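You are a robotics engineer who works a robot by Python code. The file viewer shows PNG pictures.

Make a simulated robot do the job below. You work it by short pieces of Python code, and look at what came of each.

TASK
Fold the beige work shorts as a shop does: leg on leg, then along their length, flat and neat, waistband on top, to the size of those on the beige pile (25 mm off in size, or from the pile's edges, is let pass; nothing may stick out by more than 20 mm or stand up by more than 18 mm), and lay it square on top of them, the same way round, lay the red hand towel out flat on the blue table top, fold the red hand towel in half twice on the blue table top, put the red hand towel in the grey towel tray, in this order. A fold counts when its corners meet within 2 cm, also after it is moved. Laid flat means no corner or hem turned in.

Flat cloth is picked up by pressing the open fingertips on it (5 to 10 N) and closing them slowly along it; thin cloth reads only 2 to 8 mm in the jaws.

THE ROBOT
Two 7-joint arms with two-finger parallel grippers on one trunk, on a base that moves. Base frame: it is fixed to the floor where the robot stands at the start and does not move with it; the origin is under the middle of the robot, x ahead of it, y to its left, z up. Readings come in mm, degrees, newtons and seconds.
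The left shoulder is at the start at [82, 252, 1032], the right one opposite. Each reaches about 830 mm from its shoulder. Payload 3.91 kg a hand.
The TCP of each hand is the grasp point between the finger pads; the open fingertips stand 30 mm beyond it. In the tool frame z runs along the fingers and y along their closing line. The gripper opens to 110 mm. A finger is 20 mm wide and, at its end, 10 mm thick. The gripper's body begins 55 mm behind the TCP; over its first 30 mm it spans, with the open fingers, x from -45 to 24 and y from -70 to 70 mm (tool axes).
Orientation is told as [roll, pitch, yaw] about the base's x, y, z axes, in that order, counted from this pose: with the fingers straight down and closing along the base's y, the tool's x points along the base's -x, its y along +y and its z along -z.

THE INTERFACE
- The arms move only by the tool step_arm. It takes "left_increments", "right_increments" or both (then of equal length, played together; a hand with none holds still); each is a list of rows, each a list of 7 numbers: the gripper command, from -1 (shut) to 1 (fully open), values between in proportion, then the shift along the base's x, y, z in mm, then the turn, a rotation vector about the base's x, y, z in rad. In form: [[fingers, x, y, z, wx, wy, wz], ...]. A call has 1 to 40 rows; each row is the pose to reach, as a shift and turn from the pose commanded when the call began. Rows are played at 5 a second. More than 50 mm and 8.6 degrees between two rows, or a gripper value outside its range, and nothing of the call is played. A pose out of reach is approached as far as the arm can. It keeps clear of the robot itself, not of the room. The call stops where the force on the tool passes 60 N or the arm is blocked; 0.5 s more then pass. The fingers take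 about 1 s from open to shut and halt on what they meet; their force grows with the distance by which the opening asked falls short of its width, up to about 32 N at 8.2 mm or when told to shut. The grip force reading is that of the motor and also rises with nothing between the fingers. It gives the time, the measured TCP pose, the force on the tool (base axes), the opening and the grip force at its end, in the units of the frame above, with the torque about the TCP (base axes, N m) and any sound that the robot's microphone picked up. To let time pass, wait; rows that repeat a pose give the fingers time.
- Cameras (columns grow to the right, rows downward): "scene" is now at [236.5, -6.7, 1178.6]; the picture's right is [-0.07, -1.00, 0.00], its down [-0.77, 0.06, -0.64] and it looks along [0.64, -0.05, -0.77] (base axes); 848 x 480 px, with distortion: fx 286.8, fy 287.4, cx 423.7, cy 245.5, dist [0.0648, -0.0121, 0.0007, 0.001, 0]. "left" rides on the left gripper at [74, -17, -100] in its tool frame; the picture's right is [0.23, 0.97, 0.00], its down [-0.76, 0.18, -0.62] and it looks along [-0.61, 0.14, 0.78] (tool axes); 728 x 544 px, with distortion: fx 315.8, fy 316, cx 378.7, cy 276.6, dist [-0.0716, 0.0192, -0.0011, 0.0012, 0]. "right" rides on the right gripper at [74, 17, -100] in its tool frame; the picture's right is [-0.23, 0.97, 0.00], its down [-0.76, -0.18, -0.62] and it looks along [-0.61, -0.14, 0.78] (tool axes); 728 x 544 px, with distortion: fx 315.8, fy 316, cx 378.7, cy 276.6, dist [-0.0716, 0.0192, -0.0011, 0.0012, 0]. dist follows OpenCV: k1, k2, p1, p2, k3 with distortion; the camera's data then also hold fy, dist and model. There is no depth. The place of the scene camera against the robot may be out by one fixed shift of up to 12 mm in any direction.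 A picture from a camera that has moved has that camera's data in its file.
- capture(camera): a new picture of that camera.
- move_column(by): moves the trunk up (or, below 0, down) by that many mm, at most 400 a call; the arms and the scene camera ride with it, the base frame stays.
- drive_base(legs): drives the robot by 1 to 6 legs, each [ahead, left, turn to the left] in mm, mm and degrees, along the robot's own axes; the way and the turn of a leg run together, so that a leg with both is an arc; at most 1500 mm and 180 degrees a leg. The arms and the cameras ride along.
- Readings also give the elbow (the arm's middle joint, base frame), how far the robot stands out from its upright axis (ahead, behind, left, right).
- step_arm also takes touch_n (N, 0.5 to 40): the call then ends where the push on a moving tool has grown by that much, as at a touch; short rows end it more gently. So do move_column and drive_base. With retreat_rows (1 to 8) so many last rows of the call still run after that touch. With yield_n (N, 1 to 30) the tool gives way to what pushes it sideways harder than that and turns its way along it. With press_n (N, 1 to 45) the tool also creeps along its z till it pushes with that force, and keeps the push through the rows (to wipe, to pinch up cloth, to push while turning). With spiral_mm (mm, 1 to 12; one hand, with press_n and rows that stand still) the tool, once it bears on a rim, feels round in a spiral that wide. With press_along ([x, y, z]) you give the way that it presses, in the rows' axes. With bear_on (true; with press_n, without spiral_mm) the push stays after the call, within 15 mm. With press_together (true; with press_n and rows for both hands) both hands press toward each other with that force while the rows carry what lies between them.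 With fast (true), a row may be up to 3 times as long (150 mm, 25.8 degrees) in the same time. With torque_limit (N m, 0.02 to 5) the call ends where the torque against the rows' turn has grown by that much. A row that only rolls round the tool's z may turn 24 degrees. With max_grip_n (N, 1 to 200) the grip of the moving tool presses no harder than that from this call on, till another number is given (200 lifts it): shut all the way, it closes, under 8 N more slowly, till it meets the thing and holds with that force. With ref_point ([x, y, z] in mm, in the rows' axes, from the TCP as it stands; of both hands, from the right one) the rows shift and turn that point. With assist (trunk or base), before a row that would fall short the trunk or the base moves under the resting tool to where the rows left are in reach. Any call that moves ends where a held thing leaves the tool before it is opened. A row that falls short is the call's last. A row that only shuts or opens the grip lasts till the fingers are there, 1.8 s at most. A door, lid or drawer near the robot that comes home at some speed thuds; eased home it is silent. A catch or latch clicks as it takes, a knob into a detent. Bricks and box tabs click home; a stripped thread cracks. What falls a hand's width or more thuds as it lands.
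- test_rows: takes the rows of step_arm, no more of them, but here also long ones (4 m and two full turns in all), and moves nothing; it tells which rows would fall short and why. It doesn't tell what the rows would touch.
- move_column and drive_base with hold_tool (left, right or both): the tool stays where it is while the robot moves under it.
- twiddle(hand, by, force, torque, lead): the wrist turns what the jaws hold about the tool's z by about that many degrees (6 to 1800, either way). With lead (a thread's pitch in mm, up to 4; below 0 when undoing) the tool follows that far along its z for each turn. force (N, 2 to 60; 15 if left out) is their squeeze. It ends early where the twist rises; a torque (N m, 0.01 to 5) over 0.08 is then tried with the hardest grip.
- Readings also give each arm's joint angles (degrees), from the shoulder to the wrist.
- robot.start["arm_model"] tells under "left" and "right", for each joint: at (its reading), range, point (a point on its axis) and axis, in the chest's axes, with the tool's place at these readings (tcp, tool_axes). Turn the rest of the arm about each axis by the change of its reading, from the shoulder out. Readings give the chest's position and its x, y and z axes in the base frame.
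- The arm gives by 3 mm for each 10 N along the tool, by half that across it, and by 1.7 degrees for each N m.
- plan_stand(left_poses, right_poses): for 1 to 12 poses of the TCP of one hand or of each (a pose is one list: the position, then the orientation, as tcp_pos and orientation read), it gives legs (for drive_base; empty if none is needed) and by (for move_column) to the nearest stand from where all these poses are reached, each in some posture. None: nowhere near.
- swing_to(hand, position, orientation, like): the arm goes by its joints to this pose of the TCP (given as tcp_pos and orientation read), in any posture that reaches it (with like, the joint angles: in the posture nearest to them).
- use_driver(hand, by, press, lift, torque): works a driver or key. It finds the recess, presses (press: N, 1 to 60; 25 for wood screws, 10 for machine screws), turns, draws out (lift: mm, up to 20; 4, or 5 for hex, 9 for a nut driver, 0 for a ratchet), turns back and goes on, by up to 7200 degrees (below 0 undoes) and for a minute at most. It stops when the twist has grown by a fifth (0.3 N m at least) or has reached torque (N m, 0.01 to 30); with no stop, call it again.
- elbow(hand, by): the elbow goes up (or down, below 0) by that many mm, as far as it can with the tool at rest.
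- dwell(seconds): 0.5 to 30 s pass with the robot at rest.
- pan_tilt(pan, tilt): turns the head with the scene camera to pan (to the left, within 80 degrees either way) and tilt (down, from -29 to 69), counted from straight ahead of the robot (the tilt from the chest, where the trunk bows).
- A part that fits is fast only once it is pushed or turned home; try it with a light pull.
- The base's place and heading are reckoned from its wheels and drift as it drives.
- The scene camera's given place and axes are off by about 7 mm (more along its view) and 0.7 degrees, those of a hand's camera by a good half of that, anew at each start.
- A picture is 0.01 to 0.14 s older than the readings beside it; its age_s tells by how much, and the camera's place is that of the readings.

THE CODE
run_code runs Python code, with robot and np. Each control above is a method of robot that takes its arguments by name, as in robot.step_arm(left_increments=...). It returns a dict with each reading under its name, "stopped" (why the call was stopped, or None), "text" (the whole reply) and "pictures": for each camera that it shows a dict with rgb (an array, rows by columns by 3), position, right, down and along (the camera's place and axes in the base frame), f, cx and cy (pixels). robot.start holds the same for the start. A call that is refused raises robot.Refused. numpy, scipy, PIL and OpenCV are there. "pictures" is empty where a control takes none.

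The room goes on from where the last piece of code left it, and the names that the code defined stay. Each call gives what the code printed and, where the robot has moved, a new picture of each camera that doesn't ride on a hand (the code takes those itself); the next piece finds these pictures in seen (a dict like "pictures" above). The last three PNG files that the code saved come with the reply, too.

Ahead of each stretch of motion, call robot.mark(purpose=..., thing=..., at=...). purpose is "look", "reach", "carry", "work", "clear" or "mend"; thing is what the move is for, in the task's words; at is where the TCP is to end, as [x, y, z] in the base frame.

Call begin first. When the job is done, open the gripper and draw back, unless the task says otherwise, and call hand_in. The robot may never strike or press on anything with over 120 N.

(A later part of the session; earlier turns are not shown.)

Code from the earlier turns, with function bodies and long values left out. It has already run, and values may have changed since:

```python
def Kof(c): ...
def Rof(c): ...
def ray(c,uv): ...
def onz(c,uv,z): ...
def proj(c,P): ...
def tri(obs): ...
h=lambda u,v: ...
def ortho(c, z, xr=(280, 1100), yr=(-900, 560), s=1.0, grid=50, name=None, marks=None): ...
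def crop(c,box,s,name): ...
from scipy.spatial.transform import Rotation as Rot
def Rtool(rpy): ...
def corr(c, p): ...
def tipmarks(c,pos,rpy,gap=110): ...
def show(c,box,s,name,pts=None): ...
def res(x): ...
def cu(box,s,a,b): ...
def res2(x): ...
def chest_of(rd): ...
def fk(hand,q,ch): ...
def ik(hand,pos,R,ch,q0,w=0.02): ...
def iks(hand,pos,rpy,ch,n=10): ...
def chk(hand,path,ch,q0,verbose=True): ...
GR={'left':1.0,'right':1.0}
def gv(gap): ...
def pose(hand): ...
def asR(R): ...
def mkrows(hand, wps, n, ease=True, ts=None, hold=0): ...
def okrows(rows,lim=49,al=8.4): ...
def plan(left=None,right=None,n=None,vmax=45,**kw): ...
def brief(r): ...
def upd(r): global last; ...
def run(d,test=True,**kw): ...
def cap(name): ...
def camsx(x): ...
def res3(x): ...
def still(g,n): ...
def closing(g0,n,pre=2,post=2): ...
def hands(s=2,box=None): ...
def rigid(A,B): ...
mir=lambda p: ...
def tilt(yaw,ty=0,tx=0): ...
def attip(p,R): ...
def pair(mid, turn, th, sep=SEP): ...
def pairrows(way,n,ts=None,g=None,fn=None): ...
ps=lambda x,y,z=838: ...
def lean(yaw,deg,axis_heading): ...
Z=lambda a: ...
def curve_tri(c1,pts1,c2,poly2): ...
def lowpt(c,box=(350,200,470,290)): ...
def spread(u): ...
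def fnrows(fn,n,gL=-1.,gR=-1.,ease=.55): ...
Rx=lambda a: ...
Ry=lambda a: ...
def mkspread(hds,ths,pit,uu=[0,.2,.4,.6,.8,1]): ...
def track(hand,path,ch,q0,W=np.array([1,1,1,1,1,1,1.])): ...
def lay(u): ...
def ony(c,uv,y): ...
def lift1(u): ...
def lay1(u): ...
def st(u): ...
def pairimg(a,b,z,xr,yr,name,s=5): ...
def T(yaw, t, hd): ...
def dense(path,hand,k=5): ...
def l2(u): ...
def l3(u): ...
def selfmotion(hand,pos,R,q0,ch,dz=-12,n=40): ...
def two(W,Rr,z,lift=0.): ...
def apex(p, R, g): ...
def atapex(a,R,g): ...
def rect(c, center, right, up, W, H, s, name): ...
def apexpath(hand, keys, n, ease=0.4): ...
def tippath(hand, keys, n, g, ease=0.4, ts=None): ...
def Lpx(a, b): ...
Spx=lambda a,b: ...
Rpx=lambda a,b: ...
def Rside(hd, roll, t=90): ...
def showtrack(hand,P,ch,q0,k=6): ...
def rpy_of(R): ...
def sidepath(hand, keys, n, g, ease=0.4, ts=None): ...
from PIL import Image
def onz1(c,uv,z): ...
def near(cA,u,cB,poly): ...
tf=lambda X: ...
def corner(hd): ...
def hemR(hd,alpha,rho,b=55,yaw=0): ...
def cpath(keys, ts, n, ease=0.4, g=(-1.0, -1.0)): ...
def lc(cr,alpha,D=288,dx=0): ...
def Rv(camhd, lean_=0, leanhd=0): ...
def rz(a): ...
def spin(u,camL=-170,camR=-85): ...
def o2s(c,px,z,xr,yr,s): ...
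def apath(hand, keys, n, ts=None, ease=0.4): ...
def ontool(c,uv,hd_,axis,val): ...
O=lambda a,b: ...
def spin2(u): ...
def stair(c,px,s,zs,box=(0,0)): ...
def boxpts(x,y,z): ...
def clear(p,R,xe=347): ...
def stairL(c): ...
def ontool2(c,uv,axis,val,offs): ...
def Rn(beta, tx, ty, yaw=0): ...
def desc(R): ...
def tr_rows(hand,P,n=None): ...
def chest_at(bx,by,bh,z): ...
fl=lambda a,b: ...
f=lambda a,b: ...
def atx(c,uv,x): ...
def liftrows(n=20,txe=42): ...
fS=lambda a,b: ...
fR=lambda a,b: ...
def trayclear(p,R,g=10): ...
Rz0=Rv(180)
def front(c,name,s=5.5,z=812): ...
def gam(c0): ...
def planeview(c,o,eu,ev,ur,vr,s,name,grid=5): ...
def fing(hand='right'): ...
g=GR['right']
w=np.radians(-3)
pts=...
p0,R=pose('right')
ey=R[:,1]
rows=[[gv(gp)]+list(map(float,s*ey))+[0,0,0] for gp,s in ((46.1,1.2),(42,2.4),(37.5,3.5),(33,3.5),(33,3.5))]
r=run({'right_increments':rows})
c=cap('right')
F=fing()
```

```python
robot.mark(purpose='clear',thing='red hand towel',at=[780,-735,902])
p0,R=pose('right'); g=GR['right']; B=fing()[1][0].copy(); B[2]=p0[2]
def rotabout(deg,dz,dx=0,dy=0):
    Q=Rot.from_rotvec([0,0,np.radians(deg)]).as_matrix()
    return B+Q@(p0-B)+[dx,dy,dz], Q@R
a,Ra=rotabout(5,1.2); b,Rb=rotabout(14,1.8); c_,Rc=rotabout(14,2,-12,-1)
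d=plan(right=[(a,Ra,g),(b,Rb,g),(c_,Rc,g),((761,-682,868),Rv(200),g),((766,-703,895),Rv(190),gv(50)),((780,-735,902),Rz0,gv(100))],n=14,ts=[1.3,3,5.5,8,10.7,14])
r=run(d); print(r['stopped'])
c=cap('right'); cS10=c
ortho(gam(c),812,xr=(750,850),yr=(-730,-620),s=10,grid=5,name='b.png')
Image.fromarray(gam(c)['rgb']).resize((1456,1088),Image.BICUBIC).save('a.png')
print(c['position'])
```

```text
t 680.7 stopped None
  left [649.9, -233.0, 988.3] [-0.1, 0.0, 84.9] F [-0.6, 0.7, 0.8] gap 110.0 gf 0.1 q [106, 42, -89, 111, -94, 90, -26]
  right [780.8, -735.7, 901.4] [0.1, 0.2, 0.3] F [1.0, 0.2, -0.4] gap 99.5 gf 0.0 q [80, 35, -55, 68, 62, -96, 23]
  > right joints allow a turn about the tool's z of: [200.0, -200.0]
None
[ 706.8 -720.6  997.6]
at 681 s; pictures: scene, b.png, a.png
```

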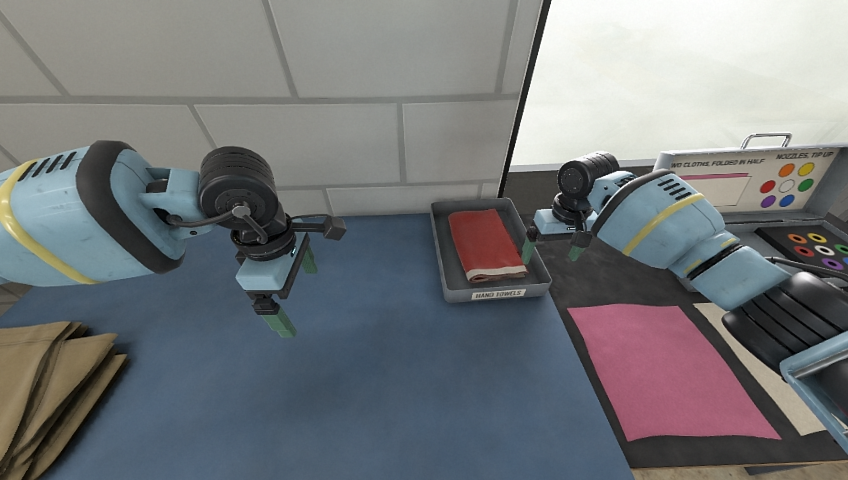

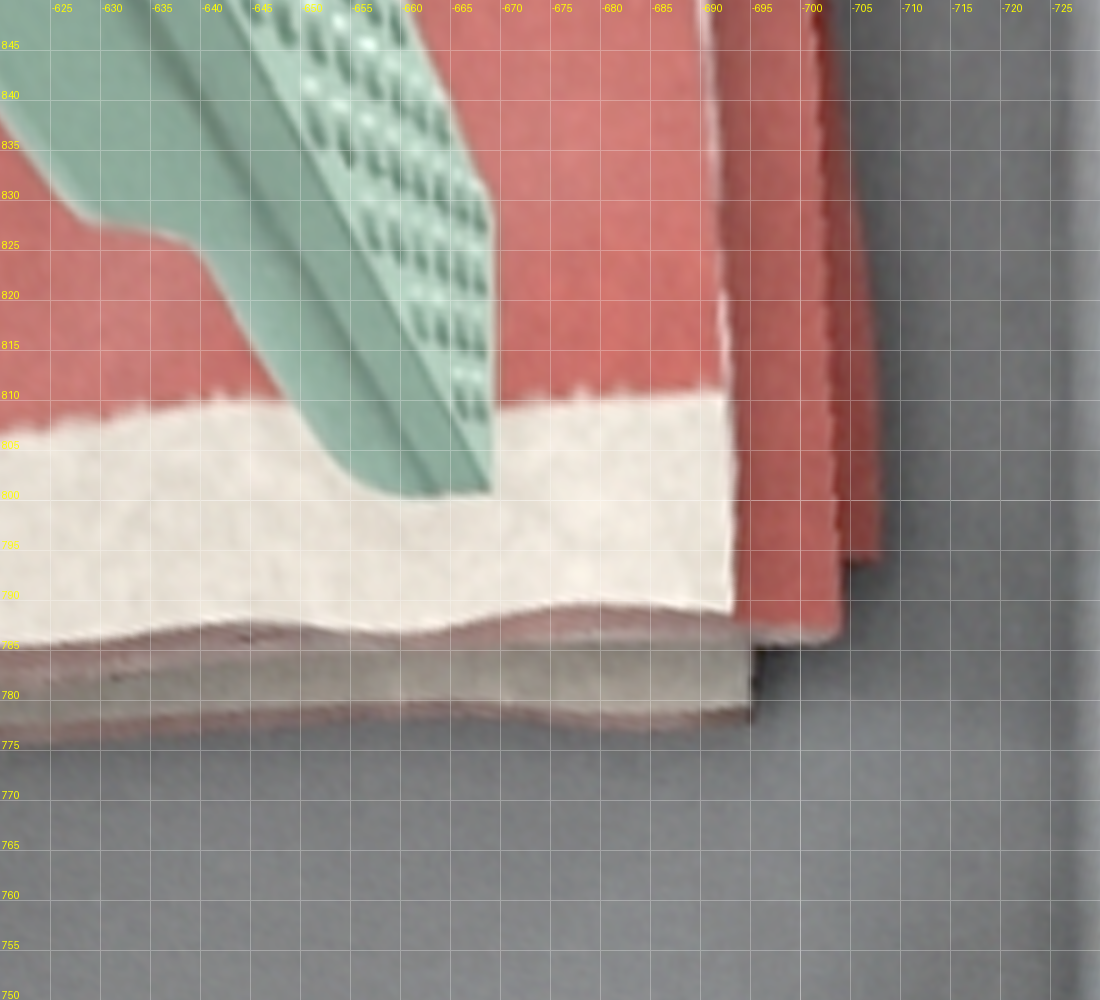

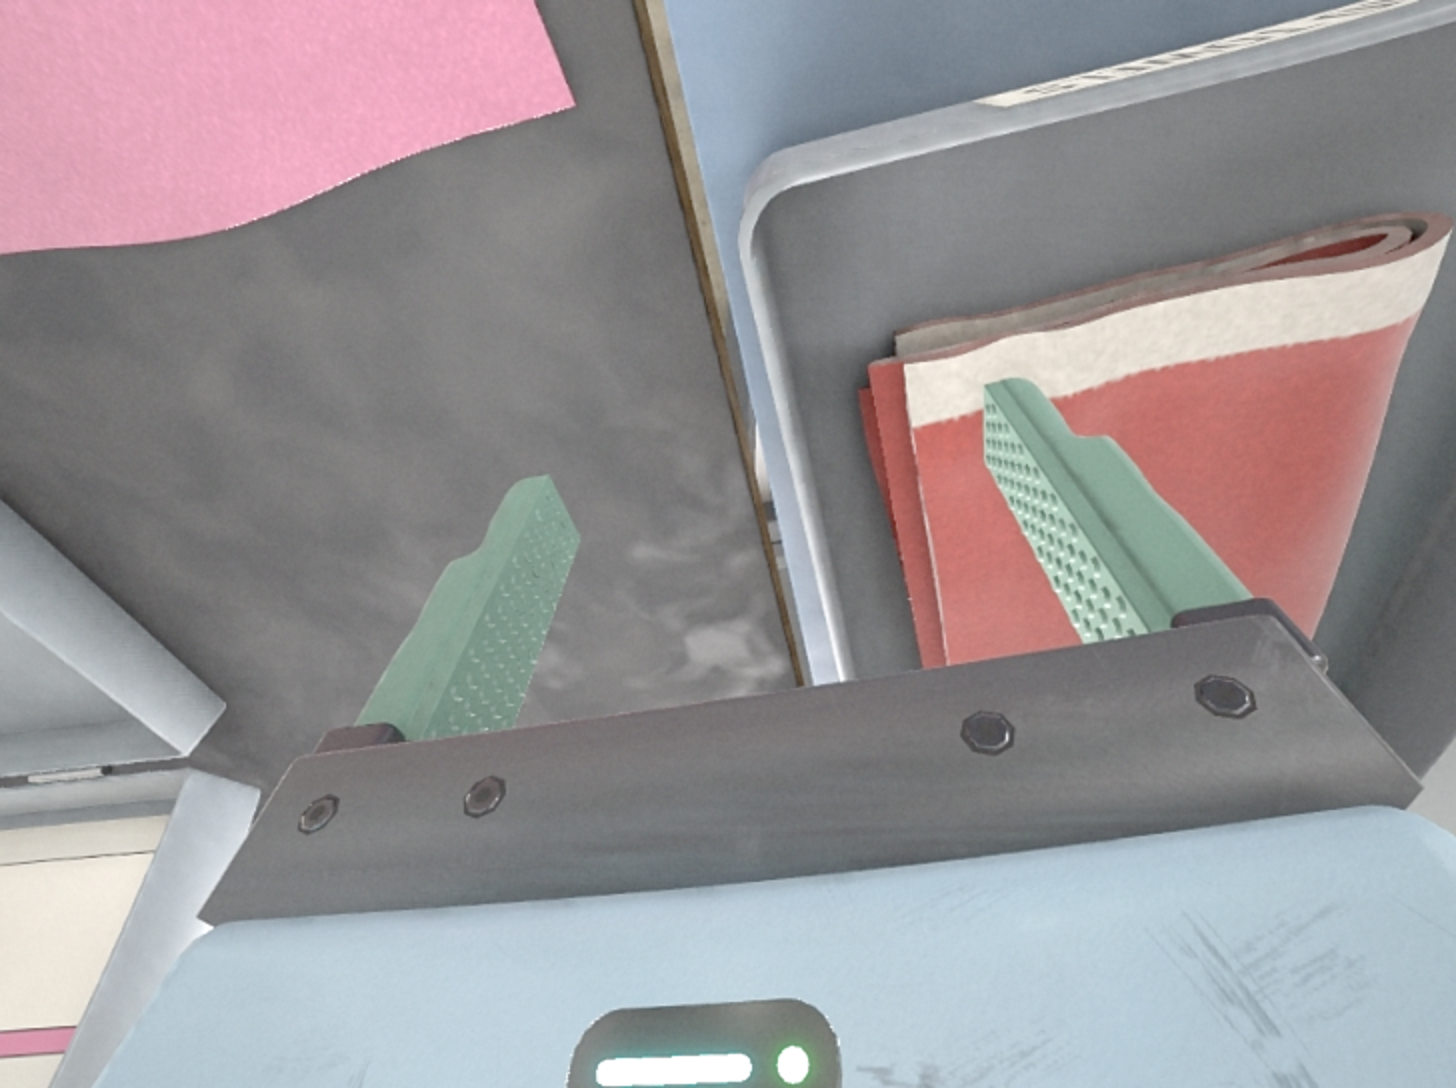

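```python
Re=Rv(248,5,-22)
robot.mark(purpose='mend',thing='red hand towel',at=[800.5,-695,864])
d=plan(right=[((794,-708,903),Rv(225,3,-22),gv(76)),((800,-695.5,891),Re,gv(67)),((800.5,-695,864),Re,gv(67))],n=13,ts=[5,9,13])
r=run(d)
c=cap('right'); cS11=c
F=fing(); print(F.round(1))
ortho(gam(c),812,xr=(750,870),yr=(-740,-640),s=9,grid=5,name='b.png',marks=[q for f in F for q in f])
Image.fromarray(gam(c)['rgb']).resize((1456,1088),Image.BICUBIC).save('a.png')
print(c['position'], r['right_moment'])
```

```text
Traceback (most recent call last):
  File "code348", line 3, in <module>
    d=plan(right=[((794,-708,903),Rv(225,3,-22),gv(76)),((800,-695.5,891),Re,gv(67)),((800.5,-695,864),Re,gv(67))],n=13,ts=[5,9,13])
  File "code12", line 34, in plan
    raise Exception('too long')
Exception: too long
at 681 s; pictures: none, as the robot has not moved
```

```python
d=plan(right=[((798,-699,897),Rv(238,4,-22),gv(70)),((800.3,-695.3,880),Re,gv(67)),((800.5,-695,864),Re,gv(67))])
print(len(d['right_increments']))
r=run(d)
c=cap('right'); cS11=c
F=fing(); print(F.round(1))
ortho(gam(c),812,xr=(750,870),yr=(-740,-640),s=9,grid=5,name='b.png',marks=[q for f in F for q in f])
Image.fromarray(gam(c)['rgb']).resize((1456,1088),Image.BICUBIC).save('a.png')
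print(c['position'], r['right_moment'])
```

```text
11
t 683.4 stopped None
  left [649.9, -232.9, 988.4] [-0.1, 0.0, 84.9] F [-0.7, 0.7, 0.7] gap 110.0 gf 0.0 q [105, 42, -89, 111, -94, 90, -26]
  right [799.8, -694.6, 864.3] [-5.1, 0.1, 67.8] F [0.6, 0.1, -0.3] gap 68.8 gf 0.0 q [82, 31, -66, 66, 61, -85, -39]
  > right joints allow a turn about the tool's z of: [260.0, -130.0]
[[[ 774.3 -673.5  831.3]
  [ 766.7 -692.   831.4]
  [ 757.5 -688.2  830.5]
  [ 765.1 -669.7  830.5]]

 [[ 837.8 -699.3  837.5]
  [ 830.2 -717.9  837.5]
  [ 839.4 -721.6  838.4]
  [ 847.  -703.1  838.3]]]
[ 750.  -754.5  958.8] [-0.04, 0.06, -0.02]
at 683 s; pictures: scene, b.png, a.png
```

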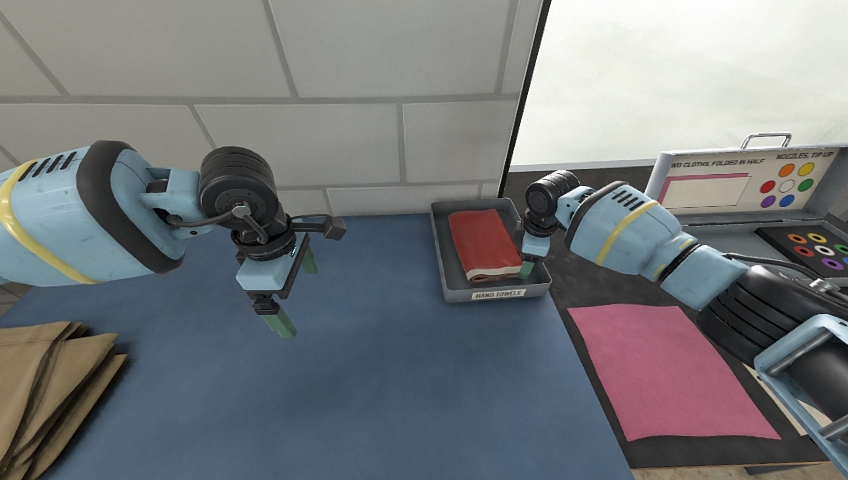

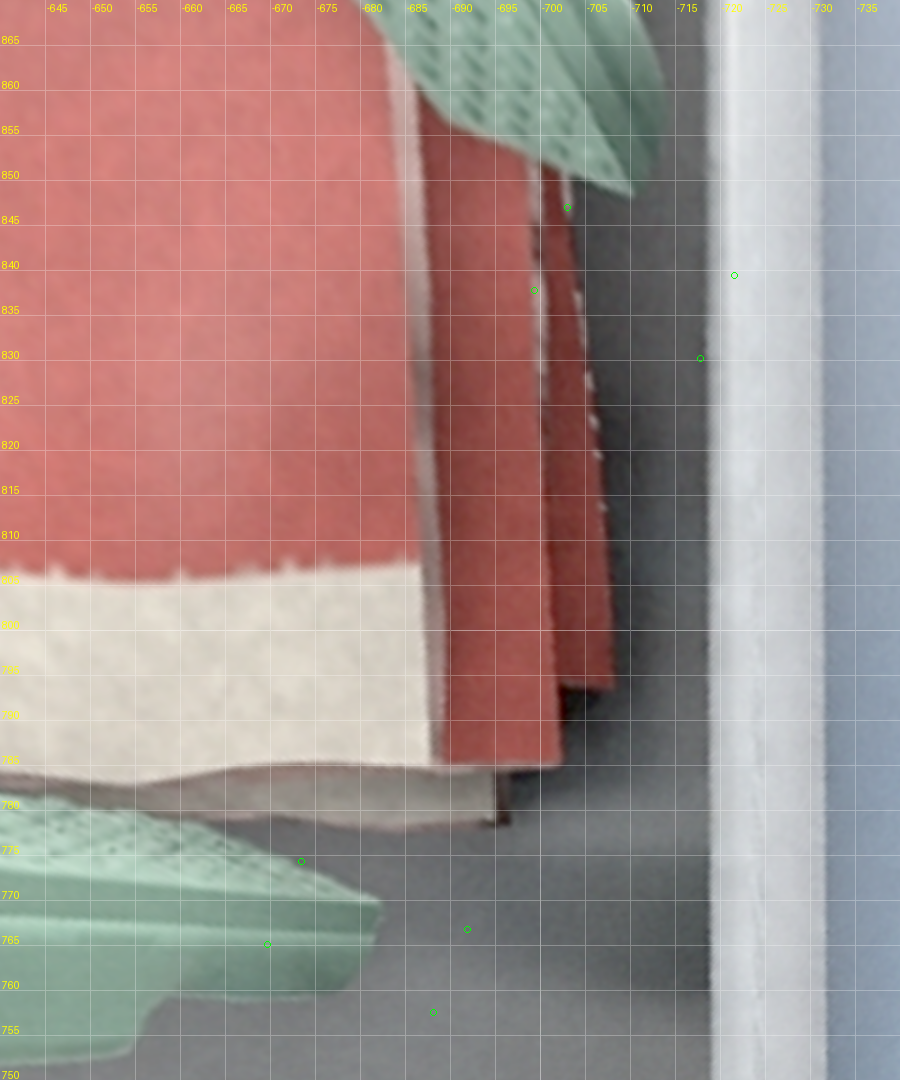

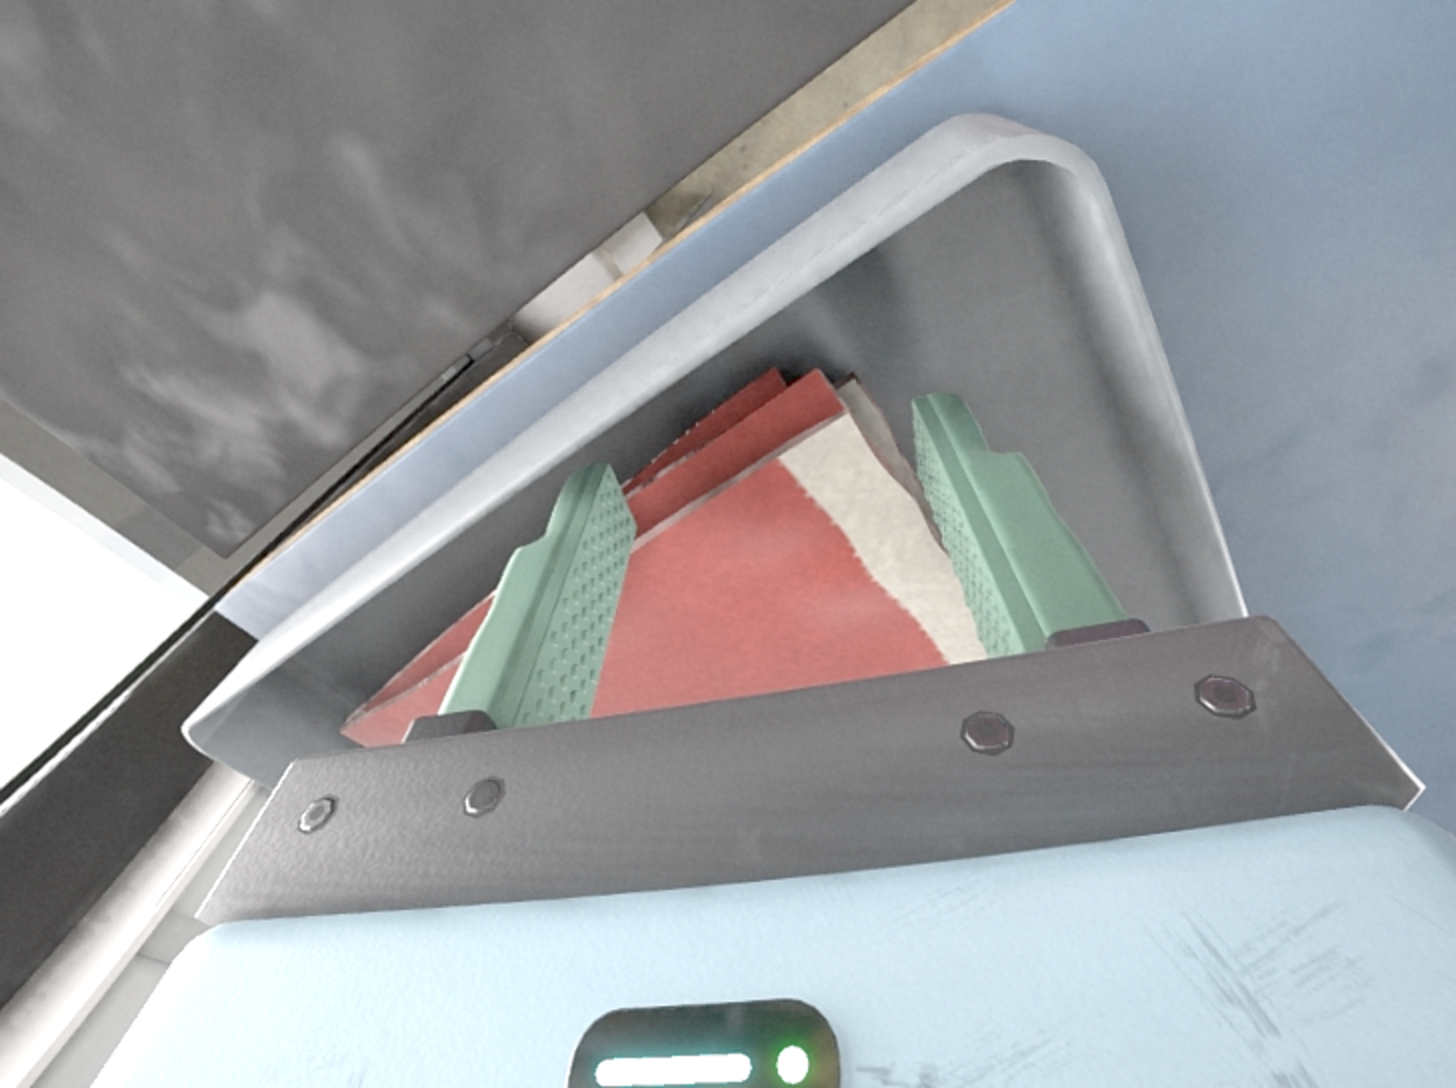

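```python
robot.mark(purpose='mend',thing='red hand towel',at=[800.3,-693.3,843.6])
p0,_=pose('right'); g=GR['right']
pts=[(800.2,-693.6,858),(800.3,-693.3,852),(800.3,-693.3,848),(800.3,-693.3,846),(800.3,-693.3,844.6),(800.3,-693.3,843.5)]
rows=[[g]+list(map(float,np.array(p)-p0))+[0,0,0] for p in pts]
r=run({'right_increments':rows},touch_n=2); print(r['stopped'])
c=cap('right'); cS12=c
F=fing(); print(F.round(1))
ortho(gam(c),812,xr=(750,870),yr=(-740,-640),s=9,grid=5,name='b.png',marks=[q for f in F for q in f])
Image.fromarray(gam(c)['rgb']).resize((1456,1088),Image.BICUBIC).save('a.png')
print(c['position'], r['right_moment'])
```

```text
t 685.0 stopped None
  left [649.8, -232.9, 988.3] [-0.2, 0.0, 84.9] F [-0.4, 0.9, 0.8] gap 110.0 gf 0.1 q [105, 42, -89, 111, -94, 90, -26]
  right [800.9, -693.0, 843.2] [-5.2, 0.0, 67.7] F [0.8, 0.2, 1.6] gap 65.9 gf 0.3 q [81, 30, -66, 63, 60, -83, -40]
  > right joints allow a turn about the tool's z of: [260.0, -130.0]
None
[[[ 776.8 -672.3  810.3]
  [ 769.3 -690.8  810.3]
  [ 760.  -687.1  809.4]
  [ 767.6 -668.5  809.4]]

 [[ 837.6 -697.2  816.3]
  [ 830.  -715.7  816.3]
  [ 839.2 -719.5  817.2]
  [ 846.8 -701.   817.2]]]
[ 750.8 -752.8  937.7] [-0.06, 0.04, -0.02]
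at 685 s; pictures: scene, b.png, a.png
```

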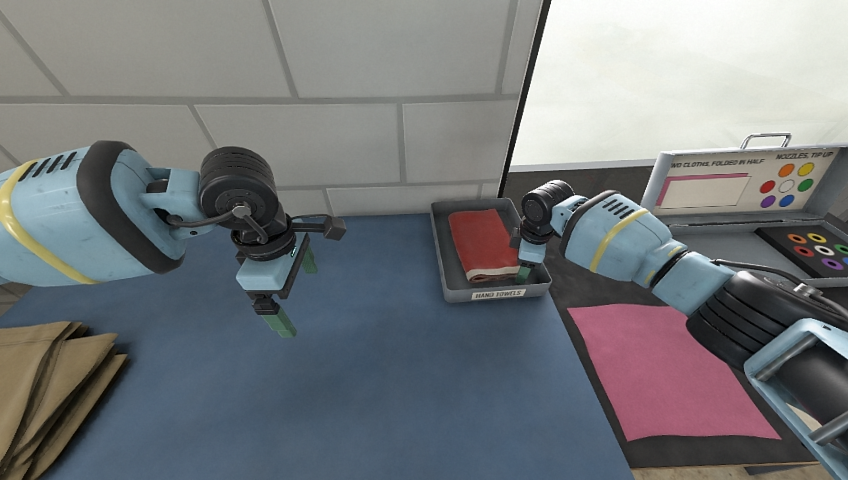

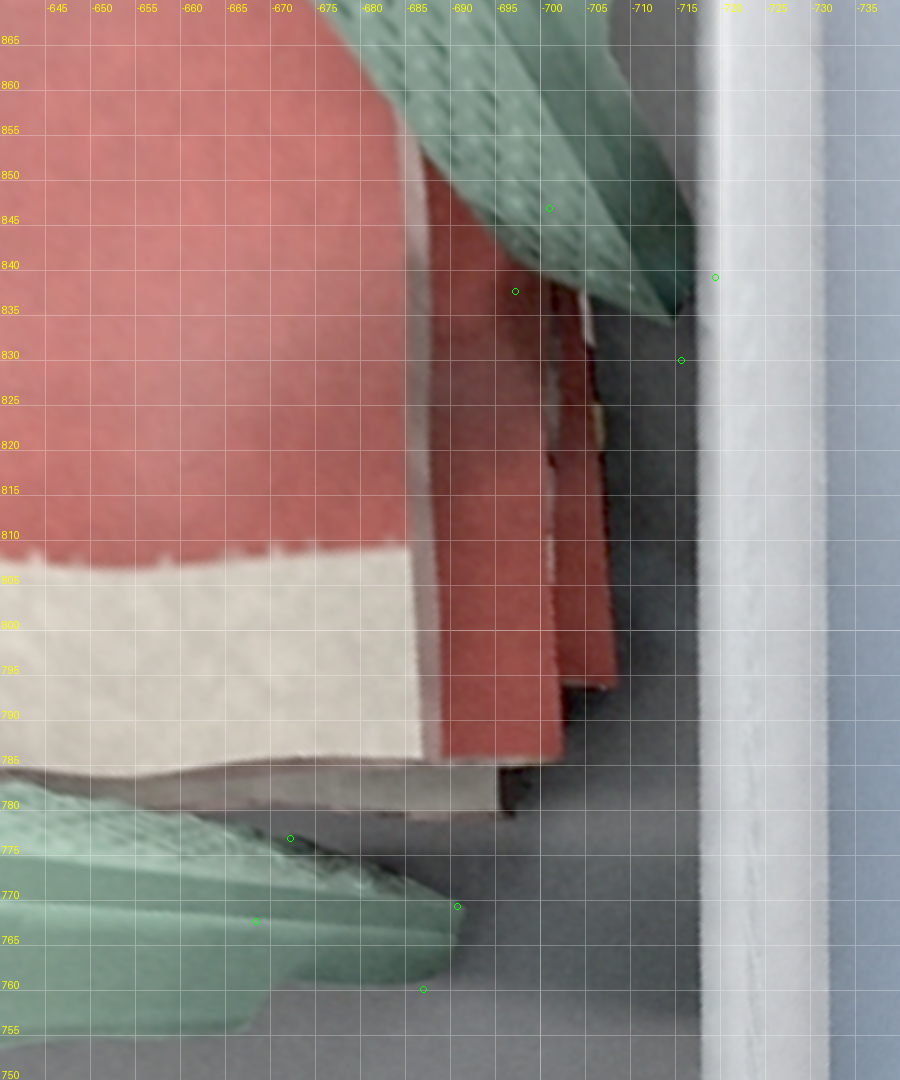

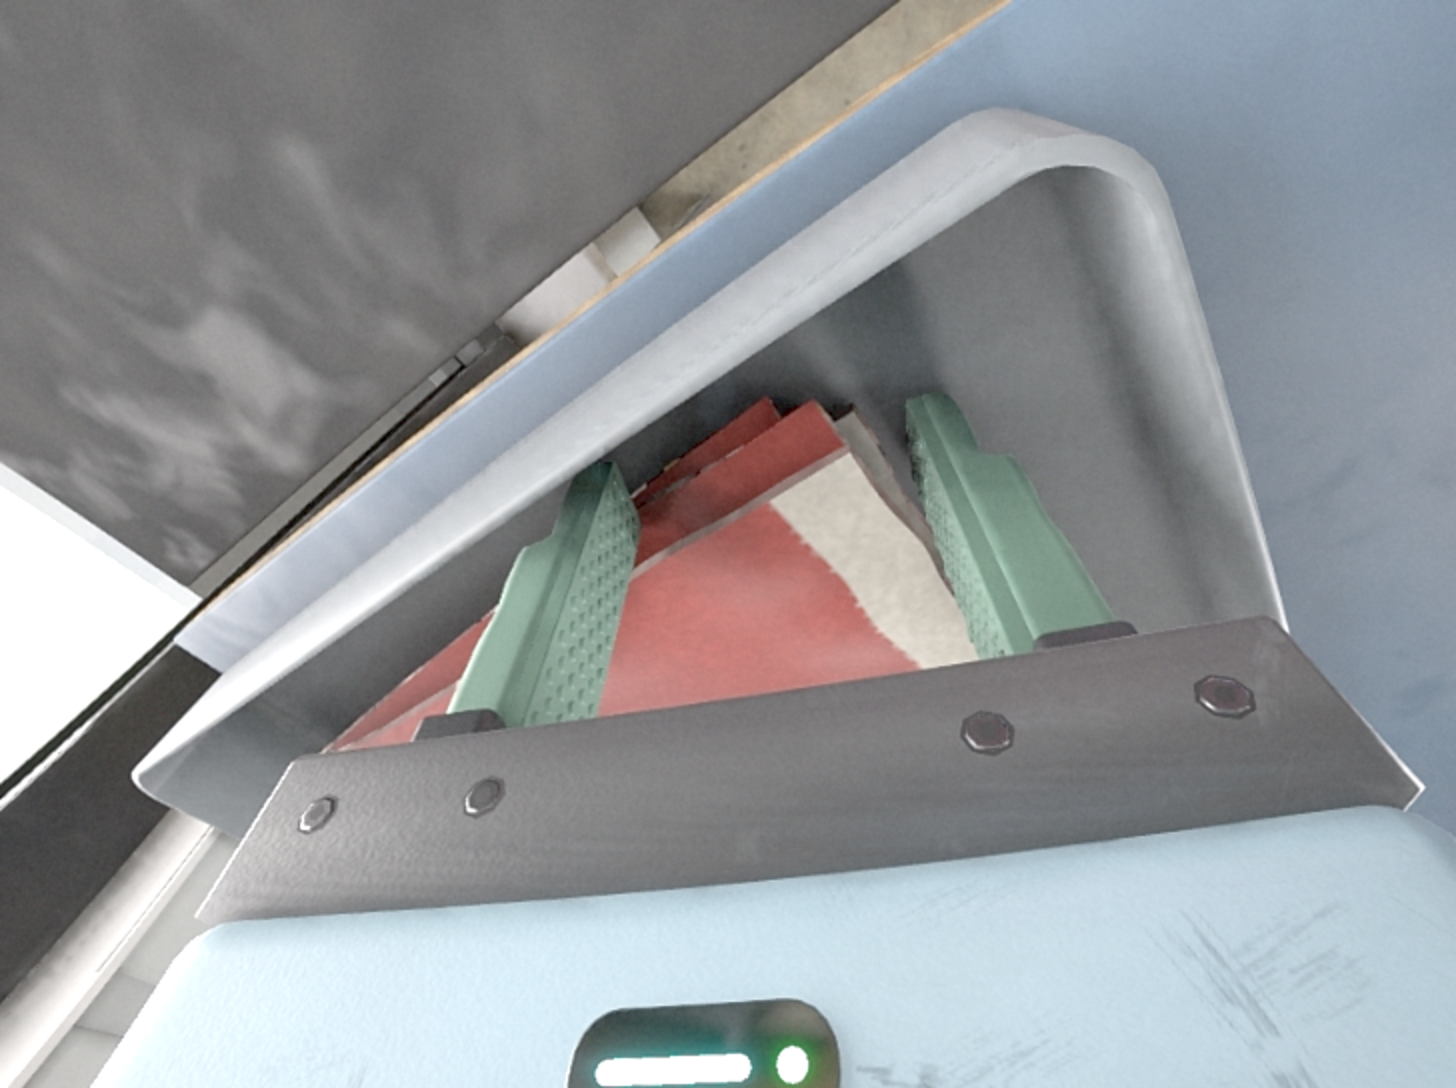

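```python
p0,R=pose('right'); eh=R[:,1].copy(); eh[2]=0; eh/=np.linalg.norm(eh)
w=Rot.from_matrix(Rv(248,5.8,-22)@Re.T).as_rotvec()
robot.mark(purpose='mend',thing='red hand towel',at=list(map(float,p0+6.3*eh)))
rows=[]
for gp,f in ((65.9,.2),(61.5,.45),(57,.7),(52.5,.95),(48,1),(48,1)):
    rows.append([gv(gp)]+list(map(float,f*6.3*eh+[0,0,0.2*f]))+list(map(float,f*w)))
r=run({'right_increments':rows}); print(r['stopped'])
c=cap('right'); cS13=c
F=fing(); print(F.round(1))
ortho(gam(c),812,xr=(750,870),yr=(-740,-640),s=9,grid=5,name='b.png',marks=[q for f in F for q in f])
Image.fromarray(gam(c)['rgb']).resize((1456,1088),Image.BICUBIC).save('a.png')
print(c['position'], r['right_moment'])
```

```text
t 686.7 stopped None
  left [649.8, -232.9, 988.3] [-0.1, 0.0, 84.9] F [-0.5, 0.8, 0.9] gap 110.0 gf 0.1 q [105, 42, -89, 111, -94, 90, -26]
  right [794.7, -690.7, 844.1] [-6.2, -0.3, 67.7] F [1.5, 0.1, 1.1] gap 47.5 gf 1.0 q [80, 32, -66, 67, 60, -83, -38]
  > right joints allow a turn about the tool's z of: [260.0, -140.0]
None
[[[ 779.7 -673.6  811.8]
  [ 772.1 -692.1  811.7]
  [ 762.9 -688.3  810.6]
  [ 770.5 -669.8  810.7]]

 [[ 823.4 -691.5  816.9]
  [ 815.8 -710.   816.8]
  [ 825.  -713.8  817.9]
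  [ 832.6 -695.3  818. ]]]
[ 743.  -750.3  937.5] [-0.02, 0.05, -0.02]
at 687 s; pictures: scene, b.png, a.png
```

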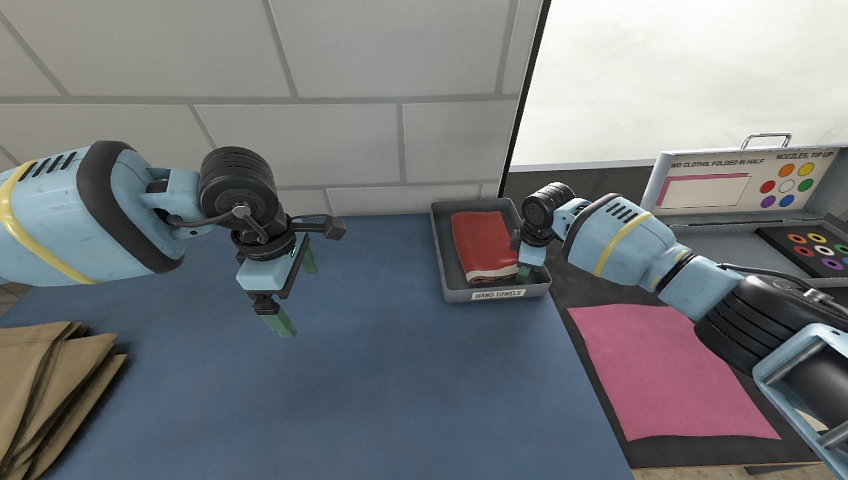

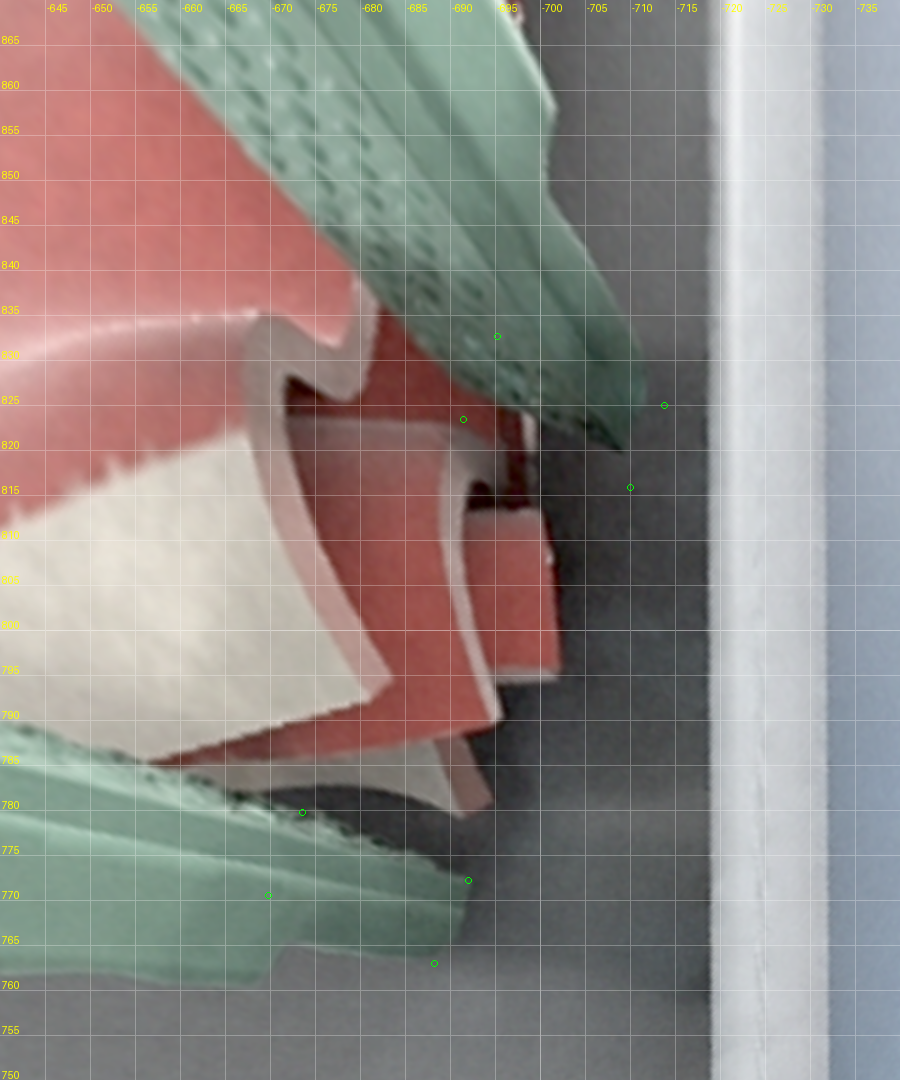

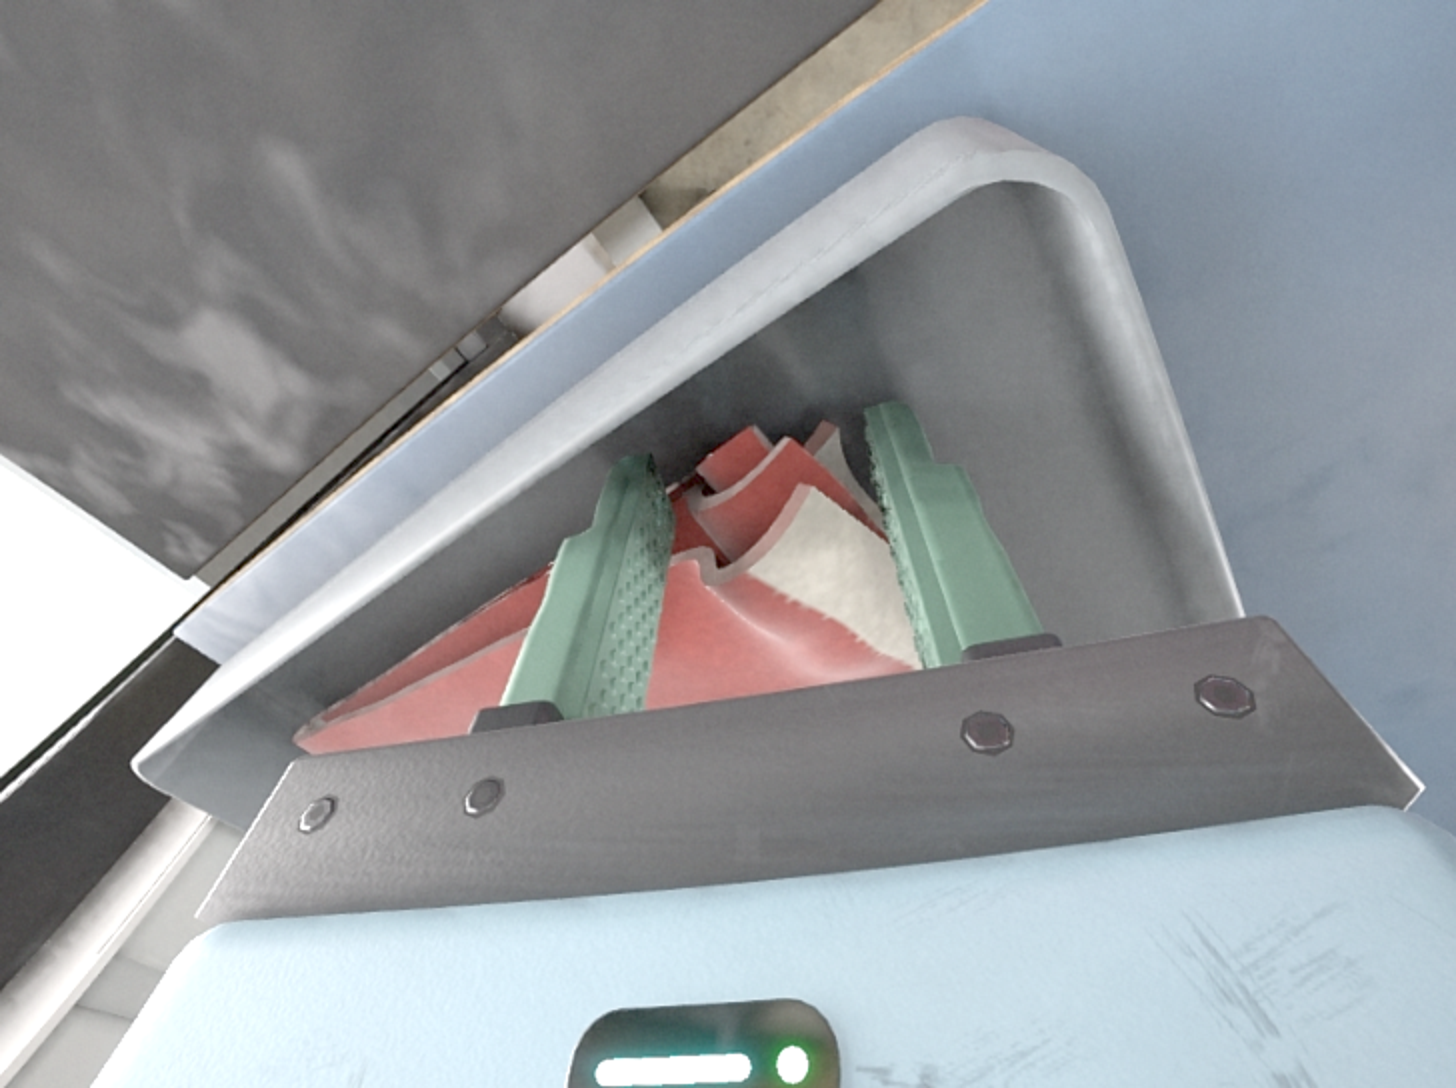

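```python
p0,R=pose('right'); eh=R[:,1].copy(); eh[2]=0; eh/=np.linalg.norm(eh)
w=Rot.from_matrix(Rv(248,4.0,-22)@Rv(248,5.8,-22).T).as_rotvec()
robot.mark(purpose='mend',thing='red hand towel',at=list(map(float,p0+9*eh)))
rows=[]
for gp,f in ((48,.2),(53,.45),(58,.7),(63,.95),(68,1),(68,1)):
    rows.append([gv(gp)]+list(map(float,f*9.2*eh+[0,0,-0.1*f]))+list(map(float,f*w)))
r=run({'right_increments':rows}); print(r['stopped'])
c=cap('right'); cS14=c
F=fing(); print(F.round(1))
ortho(gam(c),812,xr=(750,870),yr=(-740,-640),s=9,grid=5,name='b.png',marks=[q for f in F for q in f])
Image.fromarray(gam(c)['rgb']).resize((1456,1088),Image.BICUBIC).save('a.png')
print(c['position'], r['right_moment'])
```

```text
t 688.1 stopped None
  left [649.8, -232.9, 988.4] [-0.2, 0.0, 84.9] F [-0.2, 0.7, 0.9] gap 110.0 gf 0.0 q [105, 42, -89, 111, -94, 90, -26]
  right [786.2, -687.5, 843.5] [-4.3, 0.0, 67.7] F [1.2, 0.0, 1.5] gap 68.0 gf 0.2 q [80, 32, -66, 68, 61, -84, -37]
  > right joints allow a turn about the tool's z of: [260.0, -140.0]
None
[[[ 760.7 -666.2  811. ]
  [ 753.1 -684.7  811. ]
  [ 743.9 -681.   810.3]
  [ 751.5 -662.5  810.3]]

 [[ 823.4 -692.   816.1]
  [ 815.9 -710.5  816.1]
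  [ 825.1 -714.3  816.9]
  [ 832.7 -695.8  816.9]]]
[ 737.7 -747.7  938.4] [-0.04, 0.01, -0.02]
at 688 s; pictures: scene, b.png, a.png
```

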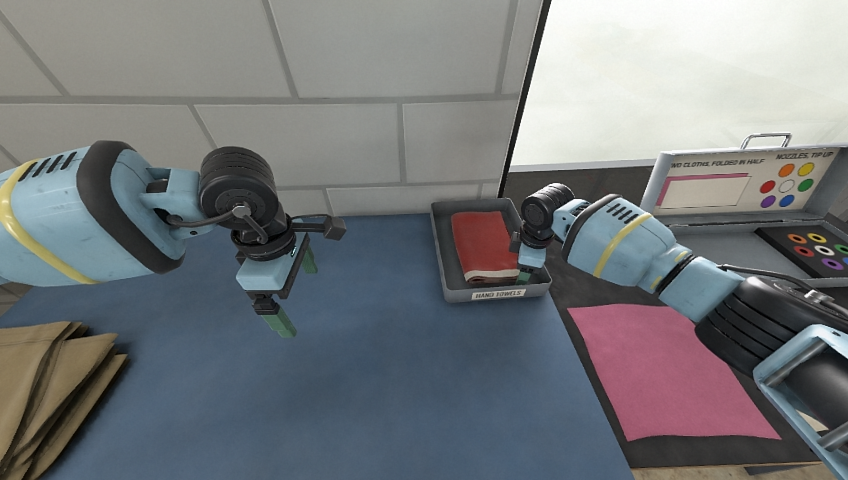

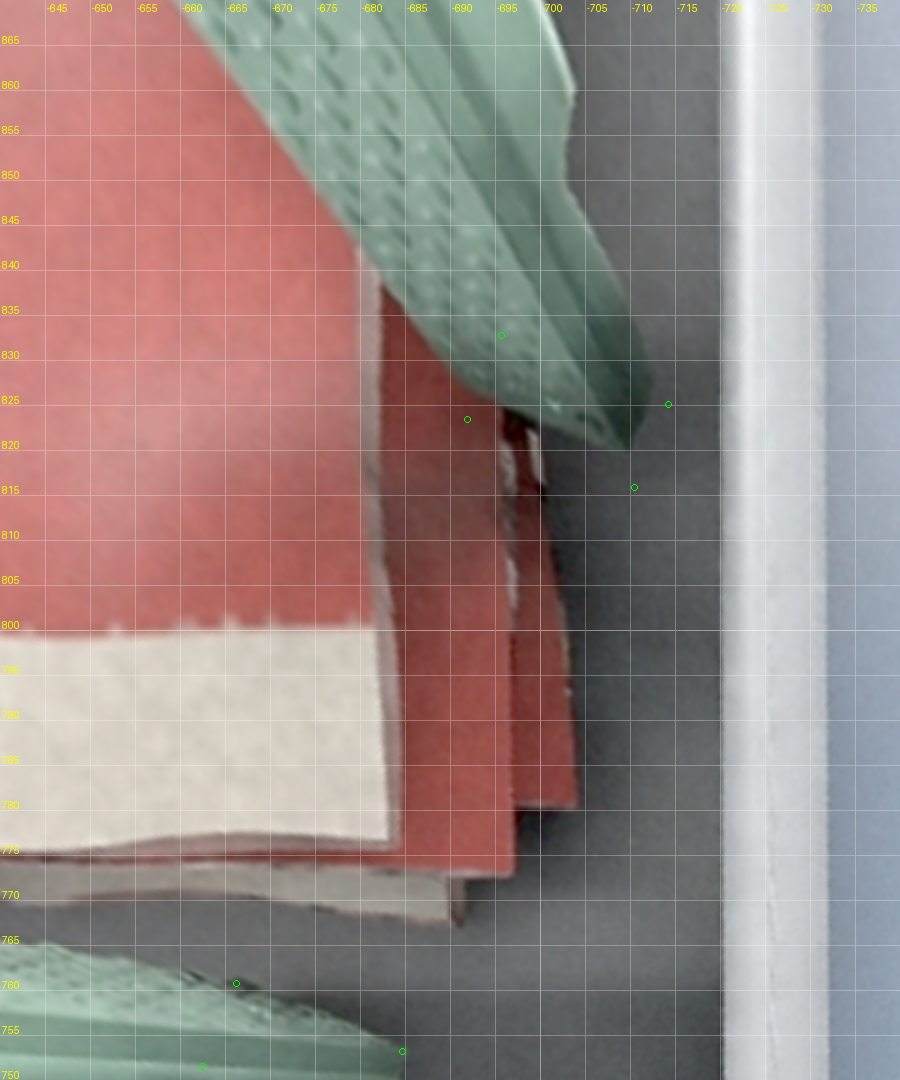

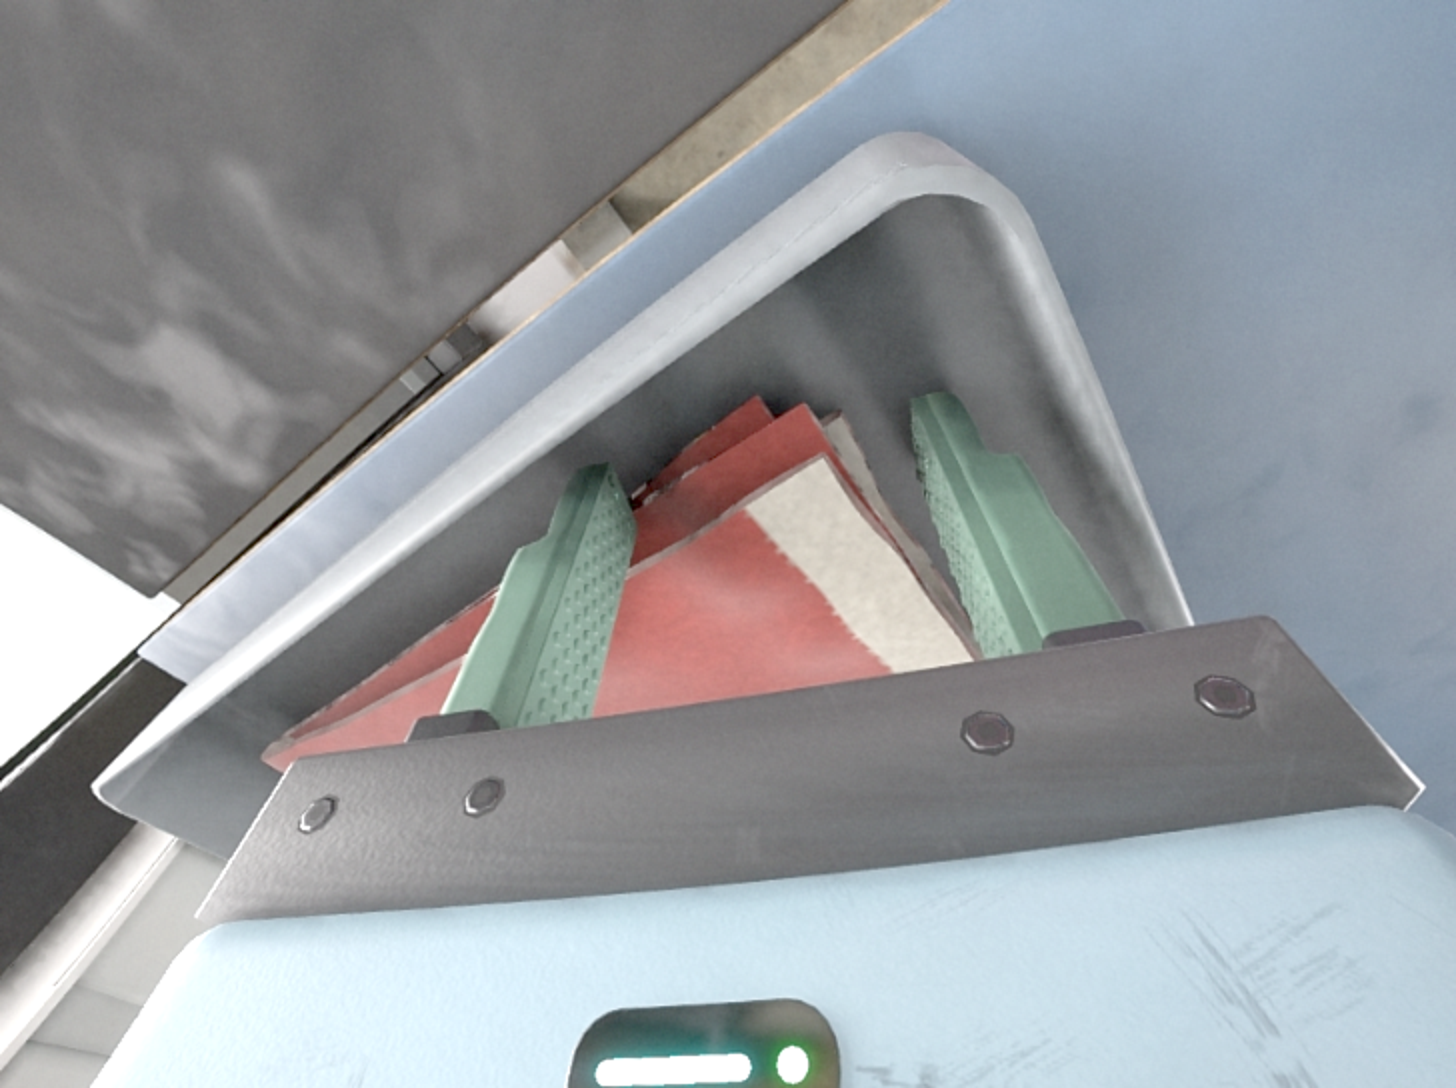

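```python
p0,R=pose('right'); g=GR['right']
robot.mark(purpose='clear',thing='red hand towel',at=[788,-688,868])
d=plan(right=[((786.5,-687.8,852),R,g),((788,-688,868),R,g)],n=4)
r=run(d); print(r['stopped'])
c=cap('right'); cS15=c
ortho(gam(c),812,xr=(750,830),yr=(-725,-660),s=13,grid=5,name='b.png')
Image.fromarray(gam(c)['rgb']).resize((1456,1088),Image.BICUBIC).save('a.png')
print(c['position'])
```

```text
t 689.2 stopped None
  left [649.8, -233.0, 988.5] [-0.2, 0.0, 84.9] F [-0.6, 0.7, 0.9] gap 110.0 gf 0.1 q [106, 42, -88, 111, -93, 90, -26]
  right [788.3, -688.2, 867.8] [-4.2, 0.1, 67.7] F [0.7, 0.0, -0.3] gap 67.9 gf 0.1 q [82, 33, -67, 69, 63, -86, -37]
  > right joints allow a turn about the tool's z of: [260.0, -140.0]
None
[ 739.8 -748.5  962.5]
at 689 s; pictures: scene, b.png, a.png
```

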